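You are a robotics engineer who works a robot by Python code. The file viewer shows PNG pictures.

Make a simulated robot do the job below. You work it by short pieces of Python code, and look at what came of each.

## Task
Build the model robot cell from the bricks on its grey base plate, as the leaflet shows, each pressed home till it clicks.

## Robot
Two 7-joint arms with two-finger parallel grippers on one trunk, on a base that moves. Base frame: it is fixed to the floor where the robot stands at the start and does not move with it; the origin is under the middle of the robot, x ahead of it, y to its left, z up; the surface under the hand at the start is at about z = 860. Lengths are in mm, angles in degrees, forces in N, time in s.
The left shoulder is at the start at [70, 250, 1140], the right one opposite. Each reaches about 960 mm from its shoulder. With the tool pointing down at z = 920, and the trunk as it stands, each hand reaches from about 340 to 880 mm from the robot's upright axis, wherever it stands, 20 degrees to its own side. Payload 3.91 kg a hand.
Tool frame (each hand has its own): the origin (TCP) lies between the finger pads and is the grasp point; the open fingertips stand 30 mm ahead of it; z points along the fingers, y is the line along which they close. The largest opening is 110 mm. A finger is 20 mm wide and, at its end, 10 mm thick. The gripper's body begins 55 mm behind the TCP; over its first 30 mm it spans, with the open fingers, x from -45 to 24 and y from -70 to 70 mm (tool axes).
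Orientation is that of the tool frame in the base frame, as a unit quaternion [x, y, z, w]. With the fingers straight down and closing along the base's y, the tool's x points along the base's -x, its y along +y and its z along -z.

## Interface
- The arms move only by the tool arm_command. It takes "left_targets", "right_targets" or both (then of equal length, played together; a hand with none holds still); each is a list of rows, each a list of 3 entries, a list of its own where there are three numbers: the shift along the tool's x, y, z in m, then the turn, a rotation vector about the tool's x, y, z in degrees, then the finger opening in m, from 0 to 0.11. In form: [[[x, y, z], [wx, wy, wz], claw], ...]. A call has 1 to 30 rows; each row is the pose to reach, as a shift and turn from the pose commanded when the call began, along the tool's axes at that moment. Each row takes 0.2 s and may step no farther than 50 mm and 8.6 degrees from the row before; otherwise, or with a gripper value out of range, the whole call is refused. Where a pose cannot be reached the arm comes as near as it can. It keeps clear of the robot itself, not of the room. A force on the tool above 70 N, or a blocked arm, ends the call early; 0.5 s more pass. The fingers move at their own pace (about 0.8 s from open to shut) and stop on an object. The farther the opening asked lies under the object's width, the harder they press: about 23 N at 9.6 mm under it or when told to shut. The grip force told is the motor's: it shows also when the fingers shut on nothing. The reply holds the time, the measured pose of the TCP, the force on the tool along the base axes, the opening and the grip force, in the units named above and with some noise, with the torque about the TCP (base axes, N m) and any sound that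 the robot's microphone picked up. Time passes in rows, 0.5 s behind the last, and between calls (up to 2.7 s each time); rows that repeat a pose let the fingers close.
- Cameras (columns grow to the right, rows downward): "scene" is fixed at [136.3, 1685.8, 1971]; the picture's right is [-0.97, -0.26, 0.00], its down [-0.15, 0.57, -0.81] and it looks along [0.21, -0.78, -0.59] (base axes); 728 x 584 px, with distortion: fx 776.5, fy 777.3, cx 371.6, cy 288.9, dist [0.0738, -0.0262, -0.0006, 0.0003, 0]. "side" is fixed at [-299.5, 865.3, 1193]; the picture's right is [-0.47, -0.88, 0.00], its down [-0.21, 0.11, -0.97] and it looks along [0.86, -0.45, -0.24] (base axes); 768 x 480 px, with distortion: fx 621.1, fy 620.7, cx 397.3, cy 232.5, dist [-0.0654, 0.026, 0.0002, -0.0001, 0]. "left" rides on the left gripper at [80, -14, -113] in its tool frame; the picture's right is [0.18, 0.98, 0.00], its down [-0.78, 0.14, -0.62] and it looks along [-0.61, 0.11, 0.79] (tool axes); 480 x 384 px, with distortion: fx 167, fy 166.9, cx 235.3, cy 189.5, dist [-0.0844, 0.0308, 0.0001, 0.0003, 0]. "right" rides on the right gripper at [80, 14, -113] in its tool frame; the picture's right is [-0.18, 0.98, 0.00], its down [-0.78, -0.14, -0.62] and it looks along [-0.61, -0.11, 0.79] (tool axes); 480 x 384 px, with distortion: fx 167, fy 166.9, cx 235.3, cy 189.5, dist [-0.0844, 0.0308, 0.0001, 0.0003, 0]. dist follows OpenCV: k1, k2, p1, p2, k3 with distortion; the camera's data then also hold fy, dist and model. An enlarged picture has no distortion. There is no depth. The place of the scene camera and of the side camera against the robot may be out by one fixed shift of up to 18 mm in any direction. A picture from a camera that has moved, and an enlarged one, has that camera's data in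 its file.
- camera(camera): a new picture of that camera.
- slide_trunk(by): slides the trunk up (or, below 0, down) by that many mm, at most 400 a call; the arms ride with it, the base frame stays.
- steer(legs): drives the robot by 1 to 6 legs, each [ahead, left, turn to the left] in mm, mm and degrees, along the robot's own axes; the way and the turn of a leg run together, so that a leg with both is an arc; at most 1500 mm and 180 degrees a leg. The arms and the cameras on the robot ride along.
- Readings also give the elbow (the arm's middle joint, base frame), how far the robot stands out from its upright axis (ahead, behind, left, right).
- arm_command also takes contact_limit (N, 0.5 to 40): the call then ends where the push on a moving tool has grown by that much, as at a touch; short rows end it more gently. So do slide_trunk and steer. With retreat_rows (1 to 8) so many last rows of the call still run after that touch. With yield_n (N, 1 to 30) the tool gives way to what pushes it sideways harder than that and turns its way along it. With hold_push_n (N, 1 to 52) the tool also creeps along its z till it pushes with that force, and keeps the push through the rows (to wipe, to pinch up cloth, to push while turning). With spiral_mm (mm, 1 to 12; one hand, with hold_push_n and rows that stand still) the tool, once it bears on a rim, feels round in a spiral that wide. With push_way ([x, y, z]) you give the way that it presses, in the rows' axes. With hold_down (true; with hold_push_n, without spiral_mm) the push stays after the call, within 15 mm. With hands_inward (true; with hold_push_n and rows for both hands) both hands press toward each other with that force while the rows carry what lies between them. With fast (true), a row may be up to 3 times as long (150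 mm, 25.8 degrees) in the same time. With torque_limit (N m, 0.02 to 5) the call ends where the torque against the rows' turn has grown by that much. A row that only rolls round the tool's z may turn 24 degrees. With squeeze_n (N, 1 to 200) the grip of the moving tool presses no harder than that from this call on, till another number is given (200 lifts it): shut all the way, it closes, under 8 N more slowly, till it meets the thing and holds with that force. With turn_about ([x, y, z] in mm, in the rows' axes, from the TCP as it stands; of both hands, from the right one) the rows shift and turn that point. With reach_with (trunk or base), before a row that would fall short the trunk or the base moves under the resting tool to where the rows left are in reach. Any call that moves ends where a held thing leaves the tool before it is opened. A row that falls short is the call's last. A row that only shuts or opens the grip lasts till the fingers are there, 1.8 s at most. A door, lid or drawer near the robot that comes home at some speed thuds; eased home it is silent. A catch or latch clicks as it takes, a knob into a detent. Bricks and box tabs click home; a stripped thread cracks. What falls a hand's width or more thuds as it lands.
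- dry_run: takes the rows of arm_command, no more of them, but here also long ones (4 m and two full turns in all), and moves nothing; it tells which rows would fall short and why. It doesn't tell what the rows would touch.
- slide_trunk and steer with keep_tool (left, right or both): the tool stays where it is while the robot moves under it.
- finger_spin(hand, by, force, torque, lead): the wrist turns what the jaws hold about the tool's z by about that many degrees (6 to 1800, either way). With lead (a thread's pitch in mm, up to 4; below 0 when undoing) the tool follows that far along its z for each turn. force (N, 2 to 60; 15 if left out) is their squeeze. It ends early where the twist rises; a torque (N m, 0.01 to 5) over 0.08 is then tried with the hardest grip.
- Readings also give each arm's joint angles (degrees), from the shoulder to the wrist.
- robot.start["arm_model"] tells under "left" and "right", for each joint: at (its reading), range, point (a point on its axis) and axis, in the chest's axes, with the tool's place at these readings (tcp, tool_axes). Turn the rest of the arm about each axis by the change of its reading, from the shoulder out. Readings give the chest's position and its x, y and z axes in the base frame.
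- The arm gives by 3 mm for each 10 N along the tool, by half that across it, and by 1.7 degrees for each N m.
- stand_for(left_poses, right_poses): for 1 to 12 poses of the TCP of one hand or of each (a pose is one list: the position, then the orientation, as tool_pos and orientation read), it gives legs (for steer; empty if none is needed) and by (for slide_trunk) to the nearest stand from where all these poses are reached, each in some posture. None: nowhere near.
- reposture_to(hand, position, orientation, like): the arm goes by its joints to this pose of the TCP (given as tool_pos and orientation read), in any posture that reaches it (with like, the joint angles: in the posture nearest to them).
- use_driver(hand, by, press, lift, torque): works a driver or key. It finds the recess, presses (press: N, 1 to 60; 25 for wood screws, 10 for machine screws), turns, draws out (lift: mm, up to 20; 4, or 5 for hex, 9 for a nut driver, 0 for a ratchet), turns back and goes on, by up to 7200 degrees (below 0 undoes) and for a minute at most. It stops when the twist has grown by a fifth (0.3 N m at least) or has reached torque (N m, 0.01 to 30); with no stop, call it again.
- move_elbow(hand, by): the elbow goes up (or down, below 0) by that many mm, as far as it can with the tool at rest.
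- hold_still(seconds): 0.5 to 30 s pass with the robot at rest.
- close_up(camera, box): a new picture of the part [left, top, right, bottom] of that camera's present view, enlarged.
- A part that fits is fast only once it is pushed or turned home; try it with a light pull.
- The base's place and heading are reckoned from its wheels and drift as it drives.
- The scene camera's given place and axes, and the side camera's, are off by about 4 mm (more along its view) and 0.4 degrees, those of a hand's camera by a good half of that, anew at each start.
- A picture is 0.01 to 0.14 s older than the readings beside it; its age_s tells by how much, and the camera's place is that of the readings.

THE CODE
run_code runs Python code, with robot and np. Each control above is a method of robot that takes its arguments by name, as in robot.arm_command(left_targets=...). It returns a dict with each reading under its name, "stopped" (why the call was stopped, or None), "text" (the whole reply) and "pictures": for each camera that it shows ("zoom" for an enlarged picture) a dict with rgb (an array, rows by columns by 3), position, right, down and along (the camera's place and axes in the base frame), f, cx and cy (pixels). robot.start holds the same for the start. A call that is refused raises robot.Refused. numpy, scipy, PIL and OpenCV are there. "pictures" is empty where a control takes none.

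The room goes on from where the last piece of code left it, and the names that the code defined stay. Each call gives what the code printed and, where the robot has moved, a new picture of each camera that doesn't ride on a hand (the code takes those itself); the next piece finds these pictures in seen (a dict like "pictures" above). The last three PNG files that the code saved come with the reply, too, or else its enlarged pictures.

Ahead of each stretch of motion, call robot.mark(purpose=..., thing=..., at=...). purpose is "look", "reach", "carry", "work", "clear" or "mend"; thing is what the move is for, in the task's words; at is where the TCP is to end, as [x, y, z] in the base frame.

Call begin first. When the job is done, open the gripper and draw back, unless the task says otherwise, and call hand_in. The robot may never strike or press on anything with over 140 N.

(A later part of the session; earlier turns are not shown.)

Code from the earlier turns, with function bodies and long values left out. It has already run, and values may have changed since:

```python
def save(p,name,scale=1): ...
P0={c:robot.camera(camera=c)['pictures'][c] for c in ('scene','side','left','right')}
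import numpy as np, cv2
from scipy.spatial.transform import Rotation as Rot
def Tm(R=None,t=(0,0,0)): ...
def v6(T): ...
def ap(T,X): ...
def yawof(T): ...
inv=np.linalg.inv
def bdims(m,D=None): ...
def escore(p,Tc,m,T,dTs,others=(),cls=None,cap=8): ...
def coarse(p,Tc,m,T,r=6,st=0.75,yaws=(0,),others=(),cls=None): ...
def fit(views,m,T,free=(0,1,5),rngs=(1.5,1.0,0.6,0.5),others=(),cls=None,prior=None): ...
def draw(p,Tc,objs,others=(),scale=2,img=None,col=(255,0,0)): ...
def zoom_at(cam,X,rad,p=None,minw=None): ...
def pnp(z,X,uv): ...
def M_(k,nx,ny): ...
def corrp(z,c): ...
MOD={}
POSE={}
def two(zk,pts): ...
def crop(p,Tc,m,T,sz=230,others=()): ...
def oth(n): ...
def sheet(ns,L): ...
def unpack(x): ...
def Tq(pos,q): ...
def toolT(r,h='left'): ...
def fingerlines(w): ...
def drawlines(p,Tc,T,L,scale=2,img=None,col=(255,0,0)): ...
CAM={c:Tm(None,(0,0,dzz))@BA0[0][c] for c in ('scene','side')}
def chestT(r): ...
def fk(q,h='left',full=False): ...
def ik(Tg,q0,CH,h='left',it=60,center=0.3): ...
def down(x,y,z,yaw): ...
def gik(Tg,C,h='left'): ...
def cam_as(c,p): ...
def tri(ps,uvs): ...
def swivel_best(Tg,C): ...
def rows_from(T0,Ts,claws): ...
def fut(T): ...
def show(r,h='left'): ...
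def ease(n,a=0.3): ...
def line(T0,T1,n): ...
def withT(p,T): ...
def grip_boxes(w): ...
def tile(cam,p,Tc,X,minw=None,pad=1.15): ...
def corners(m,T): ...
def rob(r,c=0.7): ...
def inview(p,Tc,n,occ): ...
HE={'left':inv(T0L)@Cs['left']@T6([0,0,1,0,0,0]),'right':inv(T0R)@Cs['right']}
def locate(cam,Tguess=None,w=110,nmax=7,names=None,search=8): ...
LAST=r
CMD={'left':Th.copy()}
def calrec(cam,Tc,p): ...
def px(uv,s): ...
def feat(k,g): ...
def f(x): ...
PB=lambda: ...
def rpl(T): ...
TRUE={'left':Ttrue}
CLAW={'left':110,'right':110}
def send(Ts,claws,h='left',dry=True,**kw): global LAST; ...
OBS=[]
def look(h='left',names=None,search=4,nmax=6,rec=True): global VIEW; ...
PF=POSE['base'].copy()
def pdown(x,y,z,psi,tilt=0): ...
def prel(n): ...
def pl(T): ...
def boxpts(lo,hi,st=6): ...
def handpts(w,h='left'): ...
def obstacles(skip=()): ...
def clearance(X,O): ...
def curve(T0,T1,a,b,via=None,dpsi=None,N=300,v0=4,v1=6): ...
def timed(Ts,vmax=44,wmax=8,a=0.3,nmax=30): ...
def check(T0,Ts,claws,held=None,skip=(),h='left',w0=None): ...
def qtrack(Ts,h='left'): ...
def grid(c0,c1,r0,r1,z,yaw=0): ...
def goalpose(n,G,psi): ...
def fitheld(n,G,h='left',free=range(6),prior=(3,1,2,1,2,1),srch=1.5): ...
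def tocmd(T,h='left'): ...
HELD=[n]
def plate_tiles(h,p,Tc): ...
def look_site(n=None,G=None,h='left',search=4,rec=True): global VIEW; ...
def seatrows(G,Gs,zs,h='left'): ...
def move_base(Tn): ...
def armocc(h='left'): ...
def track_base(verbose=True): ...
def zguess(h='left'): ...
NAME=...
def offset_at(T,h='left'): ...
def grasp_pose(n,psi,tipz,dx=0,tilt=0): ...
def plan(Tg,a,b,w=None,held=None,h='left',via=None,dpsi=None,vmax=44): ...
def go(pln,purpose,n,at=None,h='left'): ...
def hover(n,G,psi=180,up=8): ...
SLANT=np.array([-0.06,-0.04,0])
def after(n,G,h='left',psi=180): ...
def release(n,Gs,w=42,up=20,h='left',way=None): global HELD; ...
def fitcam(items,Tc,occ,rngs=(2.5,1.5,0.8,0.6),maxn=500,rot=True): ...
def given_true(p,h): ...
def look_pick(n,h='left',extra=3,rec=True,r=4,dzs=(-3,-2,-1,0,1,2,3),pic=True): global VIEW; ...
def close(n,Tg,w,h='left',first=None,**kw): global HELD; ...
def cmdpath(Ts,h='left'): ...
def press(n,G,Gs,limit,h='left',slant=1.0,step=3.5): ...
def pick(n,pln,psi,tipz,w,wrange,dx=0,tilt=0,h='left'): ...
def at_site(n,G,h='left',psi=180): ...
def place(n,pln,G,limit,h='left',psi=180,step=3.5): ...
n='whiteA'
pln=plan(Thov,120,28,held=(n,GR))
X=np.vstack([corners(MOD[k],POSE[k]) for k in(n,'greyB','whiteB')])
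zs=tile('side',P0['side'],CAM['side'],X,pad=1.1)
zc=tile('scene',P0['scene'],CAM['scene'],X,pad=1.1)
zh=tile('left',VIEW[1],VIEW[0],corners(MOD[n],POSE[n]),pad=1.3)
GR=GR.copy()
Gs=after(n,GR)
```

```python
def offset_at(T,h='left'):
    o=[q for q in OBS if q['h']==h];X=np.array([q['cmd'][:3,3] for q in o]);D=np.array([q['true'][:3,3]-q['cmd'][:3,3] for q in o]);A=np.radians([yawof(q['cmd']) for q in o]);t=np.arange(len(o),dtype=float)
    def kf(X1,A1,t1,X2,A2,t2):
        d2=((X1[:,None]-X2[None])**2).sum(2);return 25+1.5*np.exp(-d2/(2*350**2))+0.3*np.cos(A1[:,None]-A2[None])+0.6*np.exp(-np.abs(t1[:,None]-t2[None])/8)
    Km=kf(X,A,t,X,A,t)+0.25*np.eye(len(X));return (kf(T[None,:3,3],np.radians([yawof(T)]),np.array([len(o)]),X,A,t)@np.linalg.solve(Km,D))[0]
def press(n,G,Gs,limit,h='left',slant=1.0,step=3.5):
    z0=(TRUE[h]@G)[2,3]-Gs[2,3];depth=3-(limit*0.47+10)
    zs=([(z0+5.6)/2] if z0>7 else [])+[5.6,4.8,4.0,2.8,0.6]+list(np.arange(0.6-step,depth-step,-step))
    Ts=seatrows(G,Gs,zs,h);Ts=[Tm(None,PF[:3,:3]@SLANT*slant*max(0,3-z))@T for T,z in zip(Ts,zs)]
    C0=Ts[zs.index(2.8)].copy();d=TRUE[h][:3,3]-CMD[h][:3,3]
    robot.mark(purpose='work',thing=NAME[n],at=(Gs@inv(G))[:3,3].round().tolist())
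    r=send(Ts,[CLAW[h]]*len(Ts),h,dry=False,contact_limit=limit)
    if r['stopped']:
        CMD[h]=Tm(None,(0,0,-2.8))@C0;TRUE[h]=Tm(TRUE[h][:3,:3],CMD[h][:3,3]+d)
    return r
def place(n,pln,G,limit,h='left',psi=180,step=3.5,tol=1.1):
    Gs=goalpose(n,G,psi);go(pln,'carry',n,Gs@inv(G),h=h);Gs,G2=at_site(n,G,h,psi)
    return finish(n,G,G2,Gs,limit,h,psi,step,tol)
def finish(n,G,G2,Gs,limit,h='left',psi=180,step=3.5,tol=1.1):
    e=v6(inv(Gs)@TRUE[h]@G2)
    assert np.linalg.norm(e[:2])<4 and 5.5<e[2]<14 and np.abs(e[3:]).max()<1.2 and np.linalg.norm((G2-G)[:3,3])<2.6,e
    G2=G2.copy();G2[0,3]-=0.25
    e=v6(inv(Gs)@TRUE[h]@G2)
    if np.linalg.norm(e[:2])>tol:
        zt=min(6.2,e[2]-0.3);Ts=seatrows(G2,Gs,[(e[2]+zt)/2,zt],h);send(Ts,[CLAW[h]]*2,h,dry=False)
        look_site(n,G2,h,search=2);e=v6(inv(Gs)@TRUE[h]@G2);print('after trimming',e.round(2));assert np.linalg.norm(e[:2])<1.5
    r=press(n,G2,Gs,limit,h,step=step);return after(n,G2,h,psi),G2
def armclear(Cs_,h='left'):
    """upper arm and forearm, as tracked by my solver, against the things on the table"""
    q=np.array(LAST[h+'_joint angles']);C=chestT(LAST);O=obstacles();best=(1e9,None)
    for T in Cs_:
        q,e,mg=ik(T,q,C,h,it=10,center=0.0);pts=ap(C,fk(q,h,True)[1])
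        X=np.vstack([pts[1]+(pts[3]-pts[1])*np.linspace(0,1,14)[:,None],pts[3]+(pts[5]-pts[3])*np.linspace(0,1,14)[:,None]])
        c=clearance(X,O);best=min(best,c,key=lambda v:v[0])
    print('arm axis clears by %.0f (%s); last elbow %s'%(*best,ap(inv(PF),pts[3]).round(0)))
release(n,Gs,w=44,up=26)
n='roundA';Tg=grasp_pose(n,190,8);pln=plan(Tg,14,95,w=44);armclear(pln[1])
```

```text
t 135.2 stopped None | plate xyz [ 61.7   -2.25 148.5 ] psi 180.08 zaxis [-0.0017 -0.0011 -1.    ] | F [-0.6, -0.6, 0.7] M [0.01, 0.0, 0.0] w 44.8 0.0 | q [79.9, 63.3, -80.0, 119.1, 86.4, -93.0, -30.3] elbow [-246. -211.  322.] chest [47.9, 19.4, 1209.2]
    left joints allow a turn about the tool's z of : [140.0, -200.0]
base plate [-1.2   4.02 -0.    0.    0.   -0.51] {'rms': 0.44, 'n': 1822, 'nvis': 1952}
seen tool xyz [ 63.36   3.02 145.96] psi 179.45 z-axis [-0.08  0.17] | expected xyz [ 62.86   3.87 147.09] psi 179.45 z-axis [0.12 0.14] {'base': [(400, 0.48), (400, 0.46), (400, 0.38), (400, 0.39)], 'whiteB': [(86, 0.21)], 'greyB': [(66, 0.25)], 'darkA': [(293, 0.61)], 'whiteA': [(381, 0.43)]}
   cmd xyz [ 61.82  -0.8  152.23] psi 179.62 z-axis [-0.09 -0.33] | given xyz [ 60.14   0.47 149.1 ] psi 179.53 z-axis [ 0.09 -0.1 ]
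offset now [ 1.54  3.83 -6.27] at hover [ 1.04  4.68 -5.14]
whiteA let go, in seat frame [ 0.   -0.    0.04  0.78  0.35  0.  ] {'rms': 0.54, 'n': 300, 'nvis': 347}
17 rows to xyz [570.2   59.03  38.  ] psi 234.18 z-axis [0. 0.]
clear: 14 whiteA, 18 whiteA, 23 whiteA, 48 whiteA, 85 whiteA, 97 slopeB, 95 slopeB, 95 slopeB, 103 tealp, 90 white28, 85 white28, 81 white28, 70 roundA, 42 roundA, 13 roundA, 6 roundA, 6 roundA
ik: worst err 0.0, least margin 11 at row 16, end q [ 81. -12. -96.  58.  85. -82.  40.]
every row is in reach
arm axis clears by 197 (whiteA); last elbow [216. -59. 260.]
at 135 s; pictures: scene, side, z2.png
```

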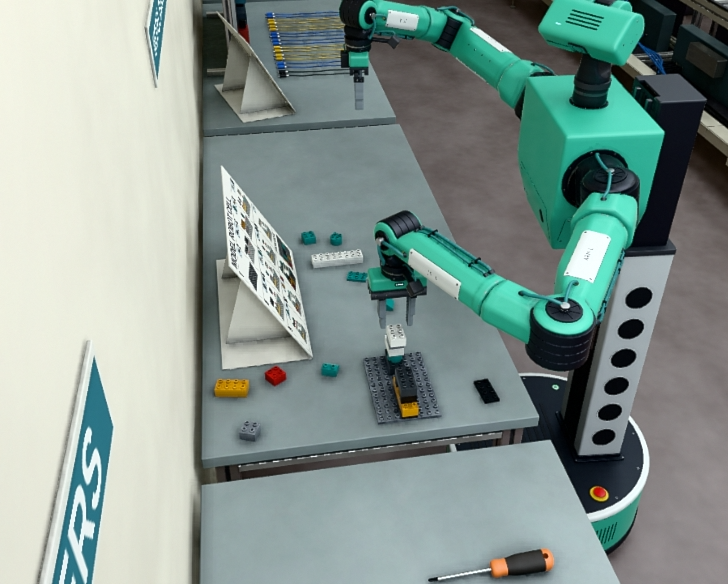

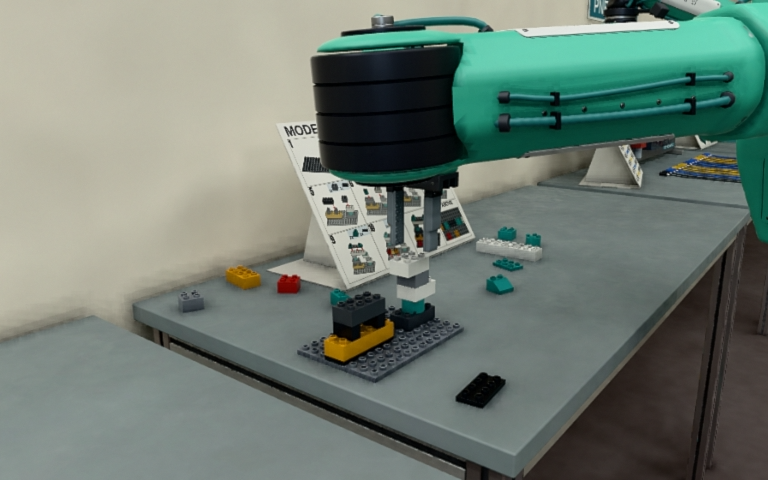

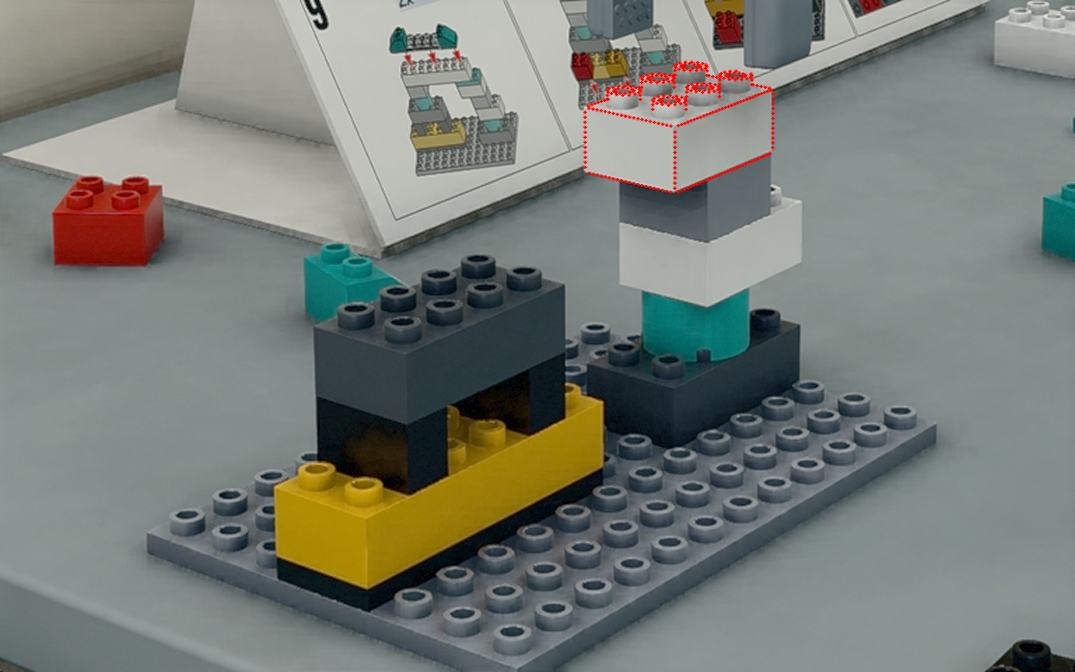

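```python
GR=pick(n,pln,234,8,20,(28,33))
Gs,Thov=hover(n,GR,up=9);pln=plan(Thov,120,68,held=(n,GR));armclear(pln[1])
```

```text
t 139.1 stopped None | plate xyz [564.85  60.53  39.6 ] psi 234.77 zaxis [-0.001  -0.0017 -1.    ] | F [-0.6, -0.3, -0.8] M [-0.02, -0.03, -0.03] w 44.8 0.1 | q [75.4, -11.7, -87.6, 58.1, 75.0, -86.8, 38.9] elbow [216. -61. 257.] chest [48.1, 17.5, 1211.9]
    left joints allow a turn about the tool's z of : [210.0, -140.0]
seen tool xyz [570.72  59.26  38.07] psi 234.18 z-axis [ 0.08 -0.01] | expected xyz [570.2   59.03  38.  ] psi 234.18 z-axis [ 0. -0.] {'roundA': [(228, 0.6)], 'white28': [(300, 0.4)]}
   cmd xyz [566.72  57.26  43.14] psi 234.26 z-axis [ 0.   -0.13] | given xyz [565.74  58.63  39.59] psi 234.37 z-axis [ 0.19 -0.02]
held roundA in tool [ 0.48  0.35 38.07] rot [ 4.000e-02 -7.000e-02 -8.994e+01] {'rms': 0.56, 'n': 225, 'nvis': 228}
left to go [-0.39  0.38 -0.07]
t 141.0 stopped None | plate xyz [565.66  60.38  38.6 ] psi 234.88 zaxis [-0.003  -0.0052 -1.    ] | F [-0.1, -0.1, 0.3] M [-0.02, -0.02, 0.03] w 30.4 22.8 | q [75.4, -11.6, -87.6, 58.1, 75.1, -87.0, 38.9] elbow [213. -63. 257.] chest [48.0, 17.6, 1211.9]
    left_mean force : [-0.12, 0.16, 0.34]
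    right_mean force : [0.0, -0.46, -0.18]
    left joints allow a turn about the tool's z of : [210.0, -140.0]
seen tool xyz [569.92  58.64  39.5 ] psi 234.12 z-axis [-0.01 -0.16] | expected xyz [570.21  59.08  38.  ] psi 234.18 z-axis [ 0.08 -0.01] {'roundA': [(199, 0.7)], 'white28': [(300, 0.58)]}
   cmd xyz [566.21  57.07  43.07] psi 234.26 z-axis [ 0.   -0.13] | given xyz [565.46  58.82  40.94] psi 234.31 z-axis [ 0.11 -0.18]
held roundA in tool [-0.56  0.21 39.5 ] rot [ -0.14  -0.09 -89.96] {'rms': 0.62, 'n': 197, 'nvis': 203}
22 rows to xyz [-49.67   4.31 119.4 ] psi 179.45 z-axis [-0.14 -0.09]
clear: 3 table, 14 table, 34 tealsq, 51 tealsq, 77 white28, 89 white28, 98 white28, 102 white28, 116 white28, 114 slopeB, 110 slopeB, 111 slopeB, 102 whiteA, 64 whiteA, 36 whiteA, 34 whiteA, 35 whiteA, 34 whiteA, 49 whiteA, 26 darkA, 10 darkA, 4 darkA
ik: worst err 0.0, least margin 11 at row 0, end q [ 88.  76. -94. 115.  87. -85. -47.]
every row is in reach
arm axis clears by 204 (whiteA); last elbow [-288. -284.  328.]
at 141 s; pictures: scene, side, z1.png
```

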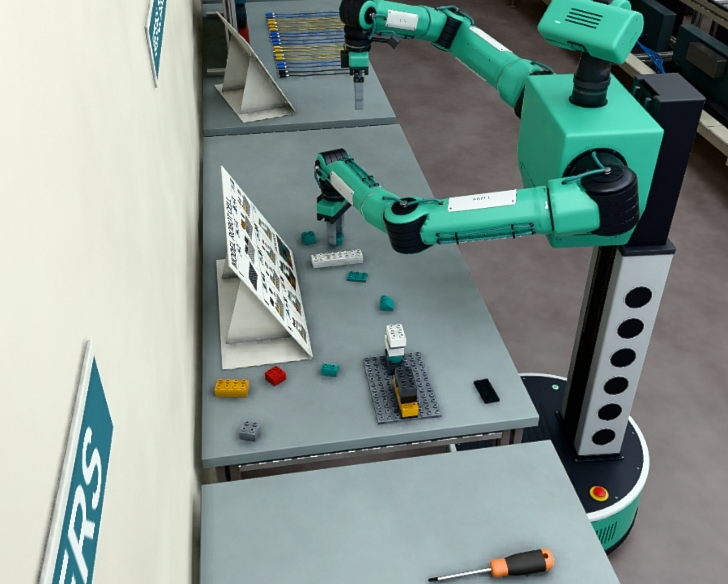

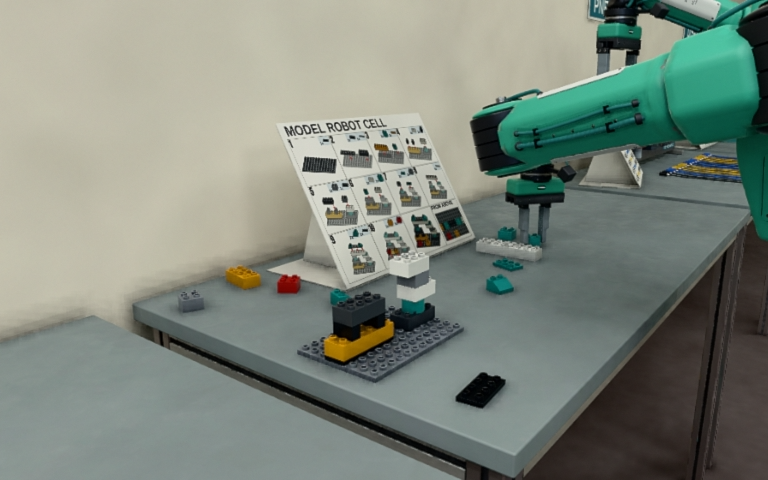

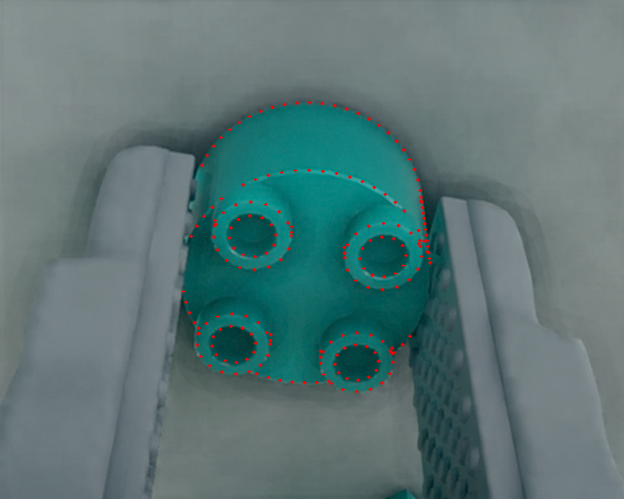

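```python
def regrip_z(n,G,zt,h='left'):
    """keep the line of sight, take the depth known from before the fingers shut"""
    c=HE[h][:3,3];mid=G[:3,3]+G[:3,2]*bdims(MOD[n])[2];k=(mid[2]+zt-G[2,3]-c[2])/(mid[2]-c[2]);G=G.copy();G[:3,3]+=(mid-c)*(k-1);return G
def close(n,Tg,w,h='left',first=None,**kw):
    global HELD
    e=(yawof(Tg)-yawof(TRUE[h])+180)%360-180;Rz=Rot.from_euler('z',e if abs(e)>0.6 else 0,degrees=True).as_matrix()
    C=Tm(Rz@CMD[h][:3,:3],CMD[h][:3,3]+Tg[:3,3]-TRUE[h][:3,3]);w0=CLAW[h]
    cl=[(w0+max(w,22))/2,w,w,w] if first is None else first+[w,w,w]
    r=send([C]*len(cl),cl,h,dry=False,**kw);Te=TRUE[h].copy();ze=(inv(Te)@POSE[n])[2,3]
    G=look_pick(n,h,rec=False,r=1.5,dzs=(0,));HELD=[n]
    zt=0.5*(ze+G[2,3]);TRUE[h][2,3]+=zt-G[2,3];G=regrip_z(n,G,zt,h);print('grip',G[:3,3].round(2));return G
GR=regrip_z(n,GR,37.8);print(GR[:3,3]);TRUE['left'][2,3]-=1.5
Gs,Thov=hover(n,GR,up=9);pln=plan(Thov,120,68,held=(n,GR))
Gs,GR=place(n,pln,GR,21)
```

```text
[4.88683037e-01 2.50259495e-02 3.78000000e+01]
22 rows to xyz [-48.62   4.48 117.7 ] psi 179.45 z-axis [-0.14 -0.09]
clear: 3 table, 14 table, 34 table, 52 tealsq, 77 white28, 89 white28, 98 white28, 102 white28, 116 white28, 114 slopeB, 110 slopeB, 111 slopeB, 102 whiteA, 64 whiteA, 36 whiteA, 34 whiteA, 35 whiteA, 34 whiteA, 49 whiteA, 26 darkA, 10 darkA, 4 darkA
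ik: worst err 0.0, least margin 11 at row 0, end q [ 88.  76. -94. 115.  87. -85. -47.]
every row is in reach
t 146.3 stopped None | plate xyz [-50.56  -2.97 119.3 ] psi 180.09 zaxis [-7.2e-03  1.0e-04 -1.0e+00] | F [0.0, -0.1, 0.2] M [-0.04, 0.0, 0.01] w 30.4 22.8 | q [71.9, 75.8, -76.2, 115.2, 84.1, -88.7, -46.7] elbow [-286. -289.  322.] chest [47.2, 20.2, 1212.4]
    left joints allow a turn about the tool's z of : [120.0, -220.0]
base plate [-1.19  4.02 -0.    0.    0.   -0.5 ] {'rms': 0.45, 'n': 1824, 'nvis': 1953}
seen tool xyz [-48.79   3.72 117.67] psi 179.46 z-axis [-0.36  0.03] | expected xyz [-48.62   4.48 117.7 ] psi 179.45 z-axis [-0.14 -0.09] {'base': [(400, 0.43), (400, 0.42), (285, 0.39), (165, 0.4)], 'darkA': [(227, 0.54)]}
   cmd xyz [-5.0290e+01  6.0000e-02  1.2277e+02] psi 179.53 z-axis [-0.24 -0.16] | given xyz [-51.82  -0.6  119.44] psi 179.66 z-axis [-0.29 -0.24]
held roundA in tool [ 0.37 -0.   37.8 ] rot [ -0.14  -0.09 -89.79] {'rms': 0.58, 'n': 198, 'nvis': 200}
brick in seat frame (hand cam) [-0.7   0.2   8.97  0.22 -0.12  0.17]
   two cameras [-0.74  0.57  9.53  0.22 -0.12  0.21] 198 133 0.7
t 148.9 stopped stopped in row 11 (left hand): the force on the tool changed by as much as was asked; the commanded pose now lies on the row's line, as far along as the tool got | plate xyz [-51.14  -2.04 110.1 ] psi 180.08 zaxis [-0.0055  0.0012 -1.    ] | F [0.4, 0.7, 1.9] M [-0.03, 0.02, 0.02] w 30.4 22.8 | q [73.3, 75.6, -79.1, 114.9, 83.6, -87.1, -46.6] elbow [-284. -288.  324.] chest [47.0, 19.0, 1210.7]
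    left joints allow a turn about the tool's z of : [120.0, -220.0]
    heard : click
    stopped in row 11 (left hand) : the force on the tool changed by as much as was asked; the commanded pose now lies on the row's line, as far along as the tool got
base plate [-1.13  4.37 -0.    0.    0.   -0.44] {'rms': 0.44, 'n': 1834, 'nvis': 1956}
brick in seat frame (side cam) [-0.   -0.   -0.11 -0.67  0.84 -0.  ] {'rms': 0.6, 'n': 125, 'nvis': 134}
seen tool xyz [-48.06   5.04 107.58] psi 179.44 z-axis [-0.35  0.1 ] | expected xyz [-48.47   4.44 107.34] psi 179.25 z-axis [-0.36  0.03] {'base': [(400, 0.46), (400, 0.41), (280, 0.42), (145, 0.4)], 'darkA': [(212, 0.6)]}
   cmd xyz [-49.97   0.78 113.24] psi 179.32 z-axis [-0.24 -0.16] | given xyz [-50.58   1.18 109.28] psi 179.64 z-axis [-0.27 -0.16]
tool over its seat place [ 0.48  0.22 -0.56]
at 149 s; pictures: scene, side, z1.png, z2.png
```

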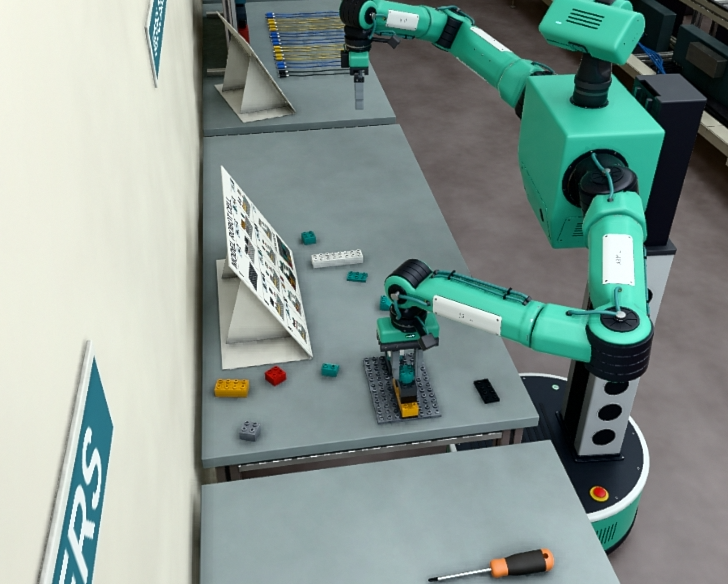

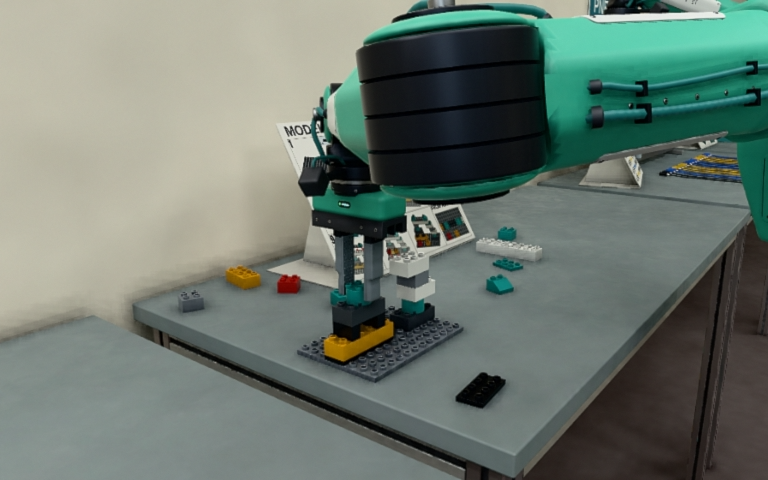

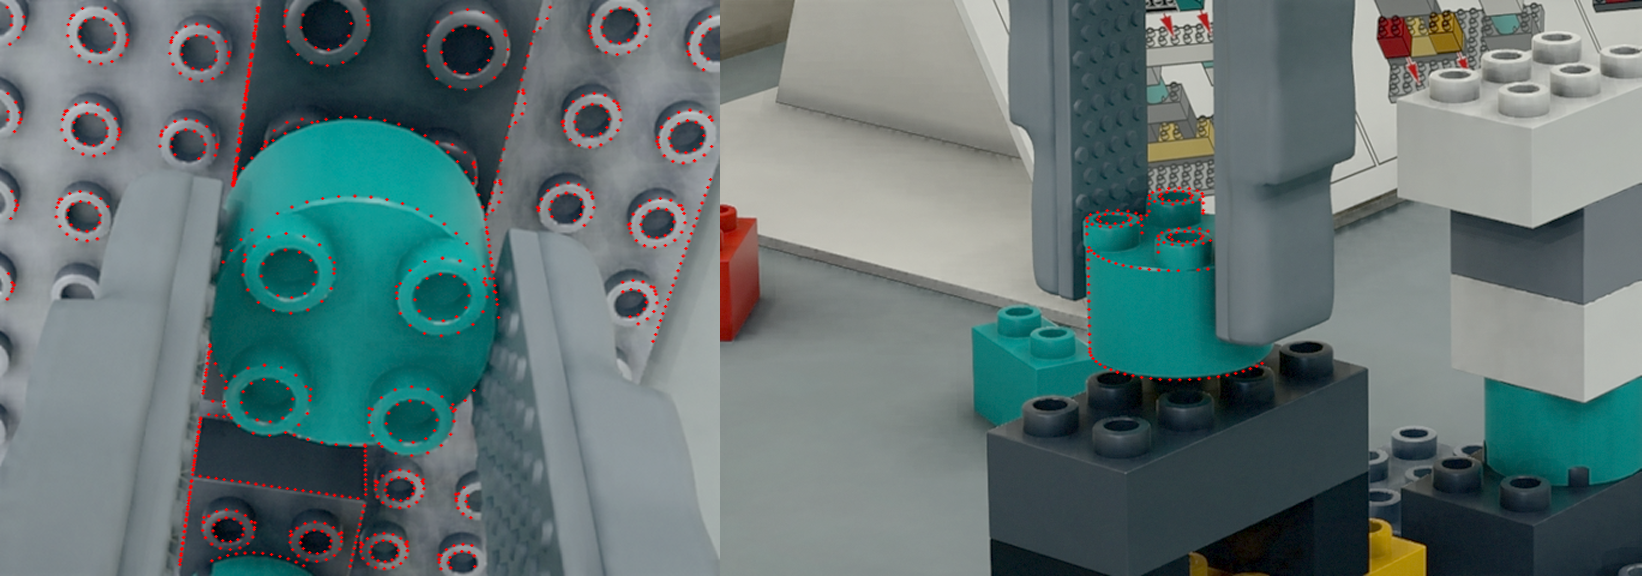

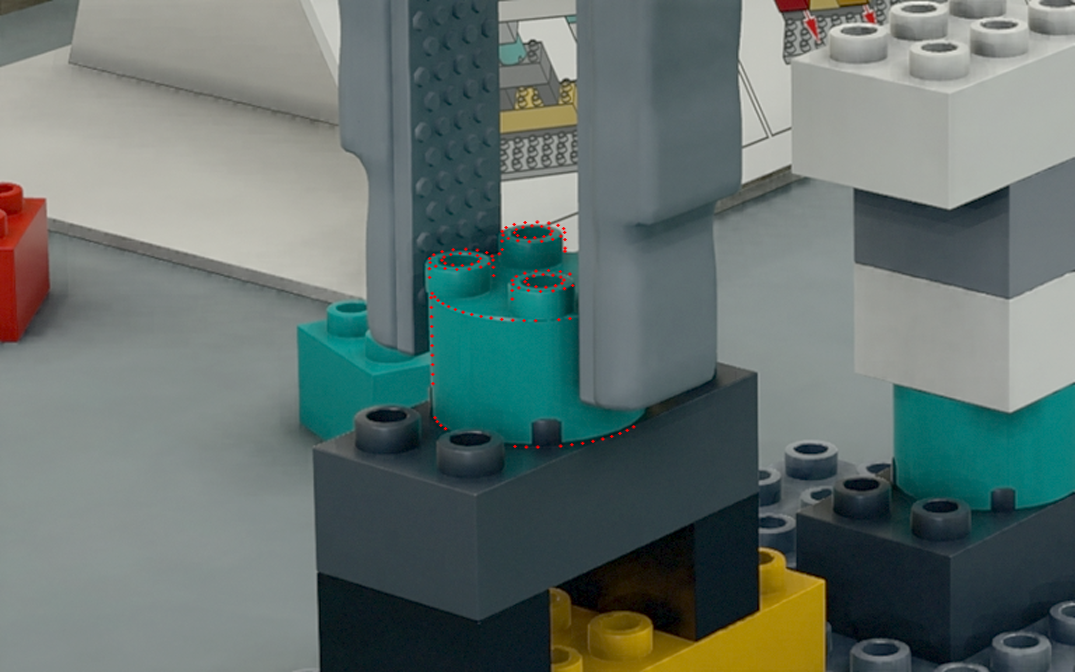

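```python
release(n,Gs,w=44,up=26)
n='greyA';Tg=grasp_pose(n,180,8);pln=plan(Tg,16,85,w=44);armclear(pln[1])
```

```text
t 150.9 stopped None | plate xyz [-50.76  -3.53 135.  ] psi 179.61 zaxis [-0.0078 -0.0026 -1.    ] | F [-0.1, 0.2, 0.1] M [-0.02, -0.04, -0.02] w 44.7 0.1 | q [75.1, 75.9, -77.3, 115.3, 85.7, -90.2, -47.1] elbow [-288. -288.  327.] chest [46.9, 19.2, 1210.9]
    left joints allow a turn about the tool's z of : [120.0, -220.0]
base plate [-1.21  4.01 -0.    0.    0.   -0.66] {'rms': 0.45, 'n': 1822, 'nvis': 1950}
seen tool xyz [-48.68   4.11 133.11] psi 179.00 z-axis [-0.32  0.16] | expected xyz [-48.47   4.44 134.18] psi 179.44 z-axis [-0.35  0.1 ] {'base': [(400, 0.43), (400, 0.43), (400, 0.39), (400, 0.37)], 'darkA': [(274, 0.52)], 'roundA': [(217, 0.57)]}
   cmd xyz [-49.97   0.78 139.28] psi 179.32 z-axis [-0.24 -0.16] | given xyz [-51.74   0.74 135.84] psi 179.16 z-axis [-0.23 -0.13]
offset now [ 1.29  3.33 -6.18] at hover [ 1.5   3.66 -5.1 ]
roundA let go, in seat frame [ 0.   -0.    0.1   0.12  1.67 -0.01] {'rms': 0.62, 'n': 157, 'nvis': 187}
12 rows to xyz [-79.78 316.26  38.  ] psi 157.26 z-axis [0. 0.]
clear: 14 roundA, 19 roundA, 20 roundA, 38 roundA, 75 roundA, 104 table, 83 greyA, 65 wall, 29 wall, 20 greyA, 6 greyA, 6 greyA
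ik: worst err 0.0, least margin 15 at row 11, end q [  79.   25.  -82.   17.   84.  -82. -117.]
every row is in reach
arm axis clears by 97 (wall); last elbow [-37. -51. 286.]
at 151 s; pictures: scene, side, z2.png
```

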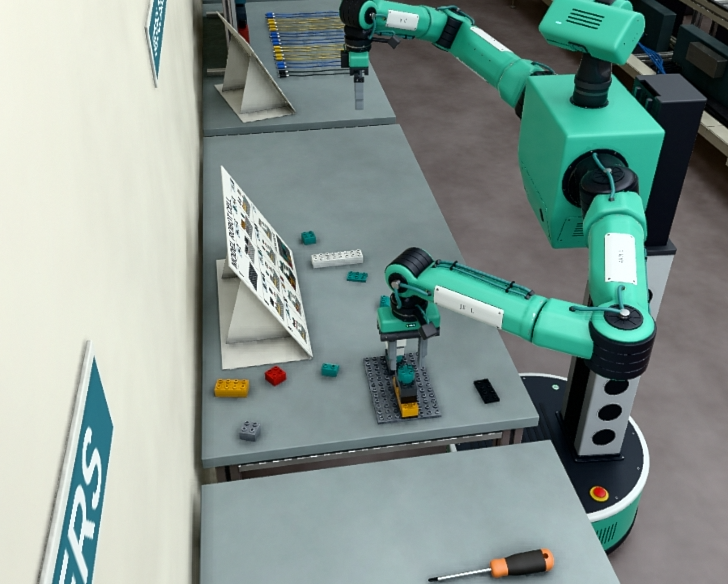

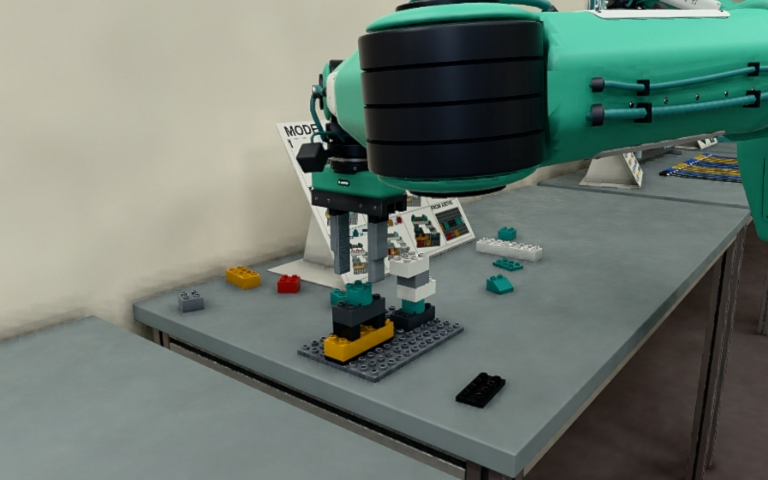

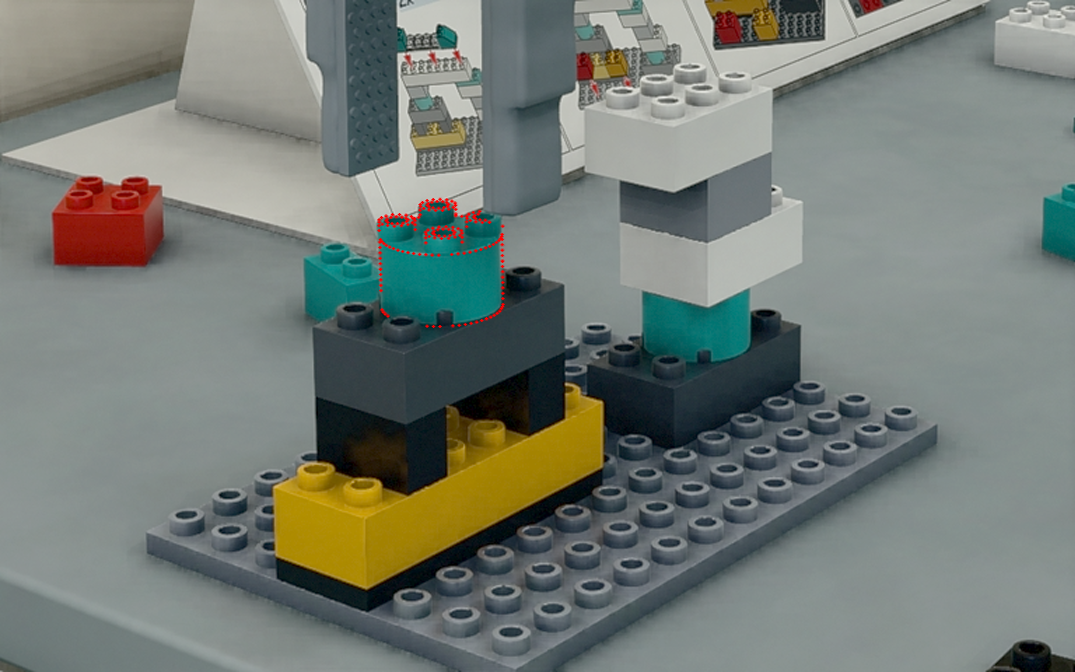

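```python
pln=plan(Tg,16,85,w=44,vmax=36)
GR=pick(n,pln,180,8,20,(28,33))
Gs,Thov=hover(n,GR,up=9);pln=plan(Thov,110,30,held=(n,GR),vmax=38);armclear(pln[1])
```

```text
14 rows to xyz [-79.78 316.26  38.  ] psi 157.26 z-axis [0. 0.]
clear: 13 roundA, 18 roundA, 20 roundA, 23 roundA, 50 roundA, 84 roundA, 104 table, 86 greyA, 73 greyA, 43 wall, 23 wall, 12 greyA, 6 greyA, 6 greyA
ik: worst err 0.0, least margin 15 at row 13, end q [  79.   25.  -82.   17.   84.  -82. -117.]
every row is in reach
t 154.2 stopped None | plate xyz [-85.46 311.02  39.5 ] psi 158.02 zaxis [-0.003  -0.0033 -1.    ] | F [0.0, 0.2, -0.4] M [0.0, 0.01, -0.01] w 44.7 0.1 | q [78.4, 25.3, -76.1, 17.6, 78.3, -82.7, -116.0] elbow [-42. -56. 284.] chest [48.4, 19.6, 1211.0]
    left joints allow a turn about the tool's z of : [50.0, -290.0]
seen tool xyz [-79.22 319.7   37.7 ] psi 157.11 z-axis [ 0.05 -0.31] | expected xyz [-79.78 316.26  38.  ] psi 157.26 z-axis [-0. -0.] {'greyA': [(255, 0.56)]}
   cmd xyz [-82.36 312.75  43.1 ] psi 157.35 z-axis [-0.12 -0.03] | given xyz [-82.76 315.19  40.92] psi 157.30 z-axis [ 0.06 -0.43]
held greyA in tool [-0.67 -3.23 37.72] rot [-0.27 -0.16  0.32] {'rms': 0.53, 'n': 249, 'nvis': 260}
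left to go [-3.38 -0.91  0.3 ]
Traceback (most recent call last):
  File "code77", line 3, in <module>
    GR=pick(n,pln,180,8,20,(28,33))
  File "code58", line 5, in pick
    assert np.linalg.norm(d[:2])<3 and abs(d[2])<4
           ^^^^^^^^^^^^^^^^^^^^^^^^^^^^^^^^^^^^^^^
AssertionError
at 154 s; pictures: scene, side, z1.png
```

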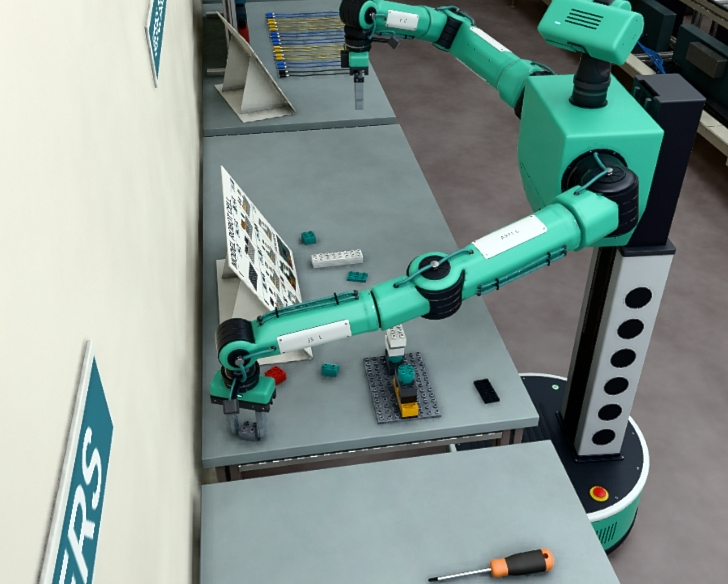

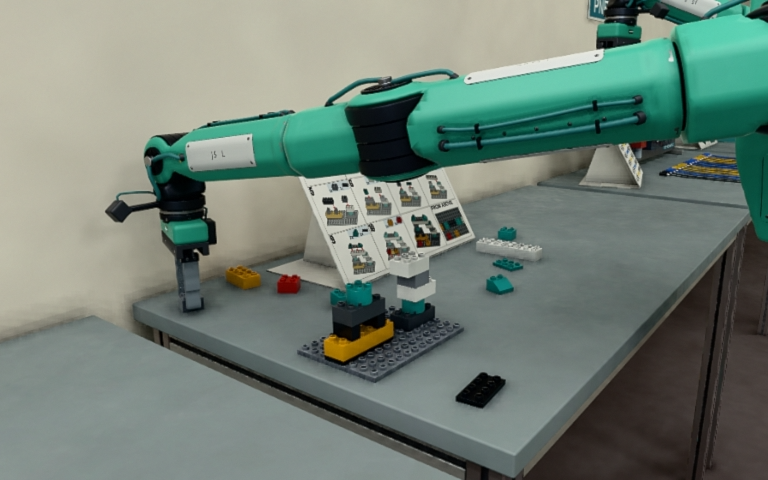

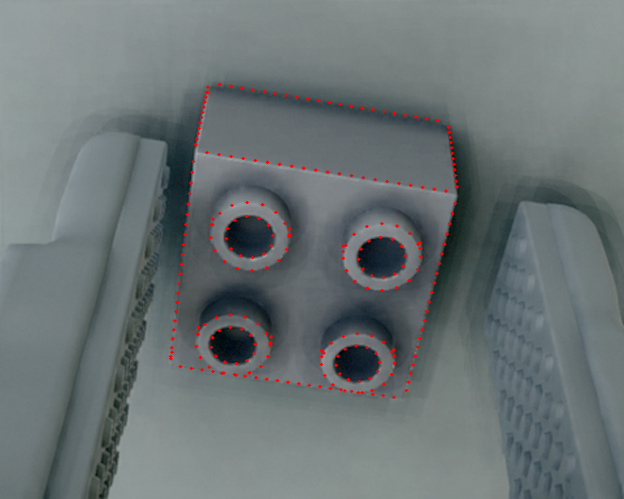

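```python
Tg=grasp_pose(n,180,8);GR=close(n,Tg,20,first=[44,38])
assert 28<LAST['left_grip_width']<33
Gs,Thov=hover(n,GR,up=9);pln=plan(Thov,110,30,held=(n,GR),vmax=38);armclear(pln[1])
```

```text
t 156.5 stopped None | plate xyz [-86.74 305.78  39.5 ] psi 158.18 zaxis [-0.0041 -0.0059 -1.    ] | F [-0.4, 0.3, 0.0] M [0.0, 0.0, -0.02] w 30.8 23.1 | q [77.6, 28.3, -76.1, 23.8, 78.1, -83.3, -112.9] elbow [-60. -67. 282.] chest [48.2, 19.9, 1211.0]
    left_mean force : [0.15, 0.06, -0.07]
    right_mean force : [-0.04, -0.23, 0.29]
    left joints allow a turn about the tool's z of : [50.0, -280.0]
seen tool xyz [-79.56 316.44  37.18] psi 157.25 z-axis [-0.12 -0.31] | expected xyz [-79.83 316.26  38.  ] psi 157.11 z-axis [ 0.05 -0.31] {'greyA': [(220, 0.58)]}
   cmd xyz [-82.96 309.31  43.4 ] psi 157.35 z-axis [-0.12 -0.03] | given xyz [-84.86 308.94  40.78] psi 157.44 z-axis [-0.11 -0.43]
held greyA in tool [ 0.18 -0.06 37.18] rot [-0.33 -0.    0.26] {'rms': 0.57, 'n': 219, 'nvis': 226}
grip [-7.000e-02 -1.000e-02  3.759e+01]
15 rows to xyz [-49.28   4.79 136.69] psi 179.08 z-axis [-0.   -0.33]
clear: 3 table, 16 table, 20 wall, 23 wall, 39 wall, 70 wall, 105 wall, 117 table, 100 roundA, 69 roundA, 45 roundA, 31 roundA, 27 roundA, 11 roundA, 4 roundA
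ik: worst err 0.0, least margin 20 at row 7, end q [ 79.  76. -81. 115.  87. -90. -48.]
every row is in reach
arm axis clears by 100 (wall); last elbow [-289. -282.  324.]
at 156 s; pictures: scene, side, z1.png
```

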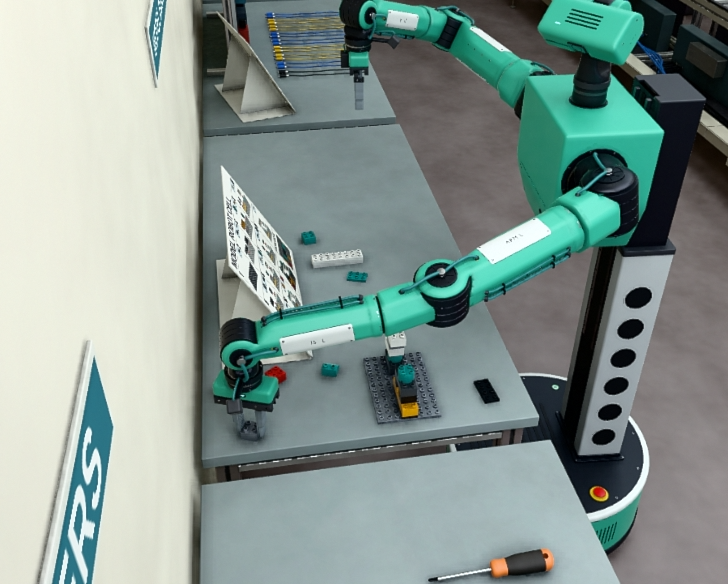

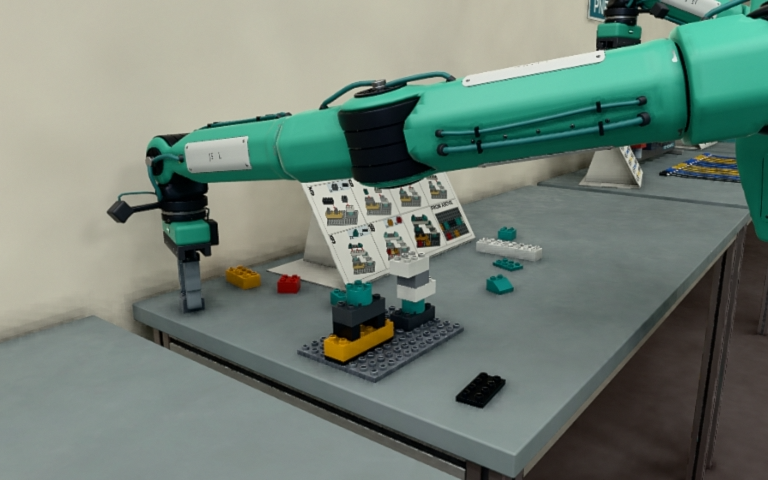

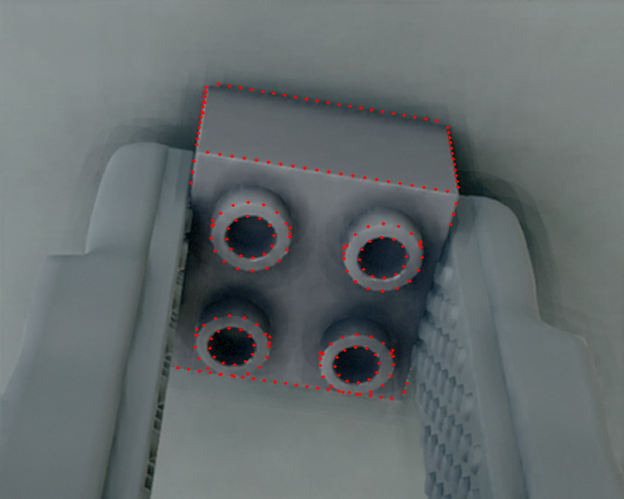

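```python
Gs,GR=place(n,pln,GR,21)
```

```text
t 160.5 stopped None | plate xyz [-50.25  -3.66 138.6 ] psi 179.67 zaxis [-0.0035 -0.0094 -0.9999] | F [-0.6, 0.9, 1.0] M [0.01, 0.0, 0.03] w 30.8 22.9 | q [74.0, 75.8, -75.6, 114.9, 86.2, -91.1, -47.7] elbow [-286. -289.  330.] chest [47.8, 19.9, 1213.9]
    left joints allow a turn about the tool's z of : [120.0, -220.0]
base plate [-1.19  4.04 -0.    0.    0.   -0.66] {'rms': 0.44, 'n': 1817, 'nvis': 1952}
seen tool xyz [-50.16   4.3  136.96] psi 178.84 z-axis [-0.14 -0.49] | expected xyz [-49.28   4.79 136.69] psi 179.08 z-axis [-0.   -0.33] {'base': [(400, 0.42), (400, 0.42), (304, 0.4), (215, 0.33)], 'darkA': [(167, 0.58)], 'roundA': [(34, 0.7)]}
   cmd xyz [-51.12   0.17 142.09] psi 179.16 z-axis [-0.1 -0.4] | given xyz [-54.56   0.66 138.37] psi 178.90 z-axis [-0.13 -0.72]
held greyA in tool [-2.000e-01  1.000e-02  3.759e+01] rot [-0.33 -0.    0.27] {'rms': 0.58, 'n': 220, 'nvis': 226}
brick in seat frame (hand cam) [ 0.86  0.62  9.27  0.16 -0.14 -0.22]
   two cameras [ 1.31  0.67  9.95  0.16 -0.14 -0.42] 222 167 0.65
t 161.3 stopped None | plate xyz [-52.57  -1.99 135.5 ] psi 180.24 zaxis [-0.0023 -0.0039 -1.    ] | F [-0.4, 0.4, -0.2] M [-0.02, 0.04, 0.04] w 30.8 22.7 | q [73.6, 75.9, -75.7, 115.1, 85.6, -90.3, -47.1] elbow [-288. -292.  328.] chest [47.8, 19.9, 1213.9]
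    left joints allow a turn about the tool's z of : [120.0, -220.0]
seen tool xyz [-49.24   5.04 132.99] psi 179.34 z-axis [-0.05 -0.12] | expected xyz [-49.1    4.96 133.21] psi 179.26 z-axis [-0.14 -0.49] {'base': [(400, 0.43), (400, 0.42), (341, 0.4), (203, 0.36)], 'darkA': [(167, 0.59)], 'roundA': [(40, 0.72)]}
   cmd xyz [-50.06   0.83 138.35] psi 179.58 z-axis [-0.1  -0.41] | given xyz [-51.66   1.1  135.74] psi 179.37 z-axis [ 0.02 -0.41]
after trimming [ 0.08 -0.32  5.97 -0.21 -0.06  0.08]
t 163.8 stopped stopped in row 10 (left hand): the force on the tool changed by as much as was asked; the commanded pose now lies on the row's line, as far along as the tool got | plate xyz [-51.13  -1.22 129.2 ] psi 180.24 zaxis [-0.0017 -0.0011 -1.    ] | F [1.2, 0.1, 2.2] M [-0.05, -0.02, 0.05] w 30.8 23.1 | q [72.7, 75.9, -75.7, 114.9, 85.0, -89.5, -47.2] elbow [-289. -293.  325.] chest [47.7, 19.6, 1213.7]
    left joints allow a turn about the tool's z of : [120.0, -220.0]
    heard : click
    stopped in row 10 (left hand) : the force on the tool changed by as much as was asked; the commanded pose now lies on the row's line, as far along as the tool got
base plate [-1.92  4.53 -0.    0.    0.   -0.63] {'rms': 0.45, 'n': 1823, 'nvis': 1954}
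brick in seat frame (side cam) [-0.  -0.   0.1  1.1 -0.3  0. ] {'rms': 0.73, 'n': 166, 'nvis': 183}
seen tool xyz [-49.79   5.53 127.04] psi 179.33 z-axis [-0.03  0.12] | expected xyz [-49.17   4.71 126.62] psi 179.34 z-axis [-0.05 -0.12] {'base': [(400, 0.43), (400, 0.41), (354, 0.41), (214, 0.37)], 'darkA': [(196, 0.55)], 'roundA': [(26, 0.73)]}
   cmd xyz [-49.99   0.5  132.37] psi 179.58 z-axis [-0.1  -0.41] | given xyz [-53.23  -0.66 128.61] psi 179.51 z-axis [ 0.09 -0.07]
tool over its seat place [0.14 0.2  0.03]
at 164 s; pictures: scene, side, z1.png, z2.png
```

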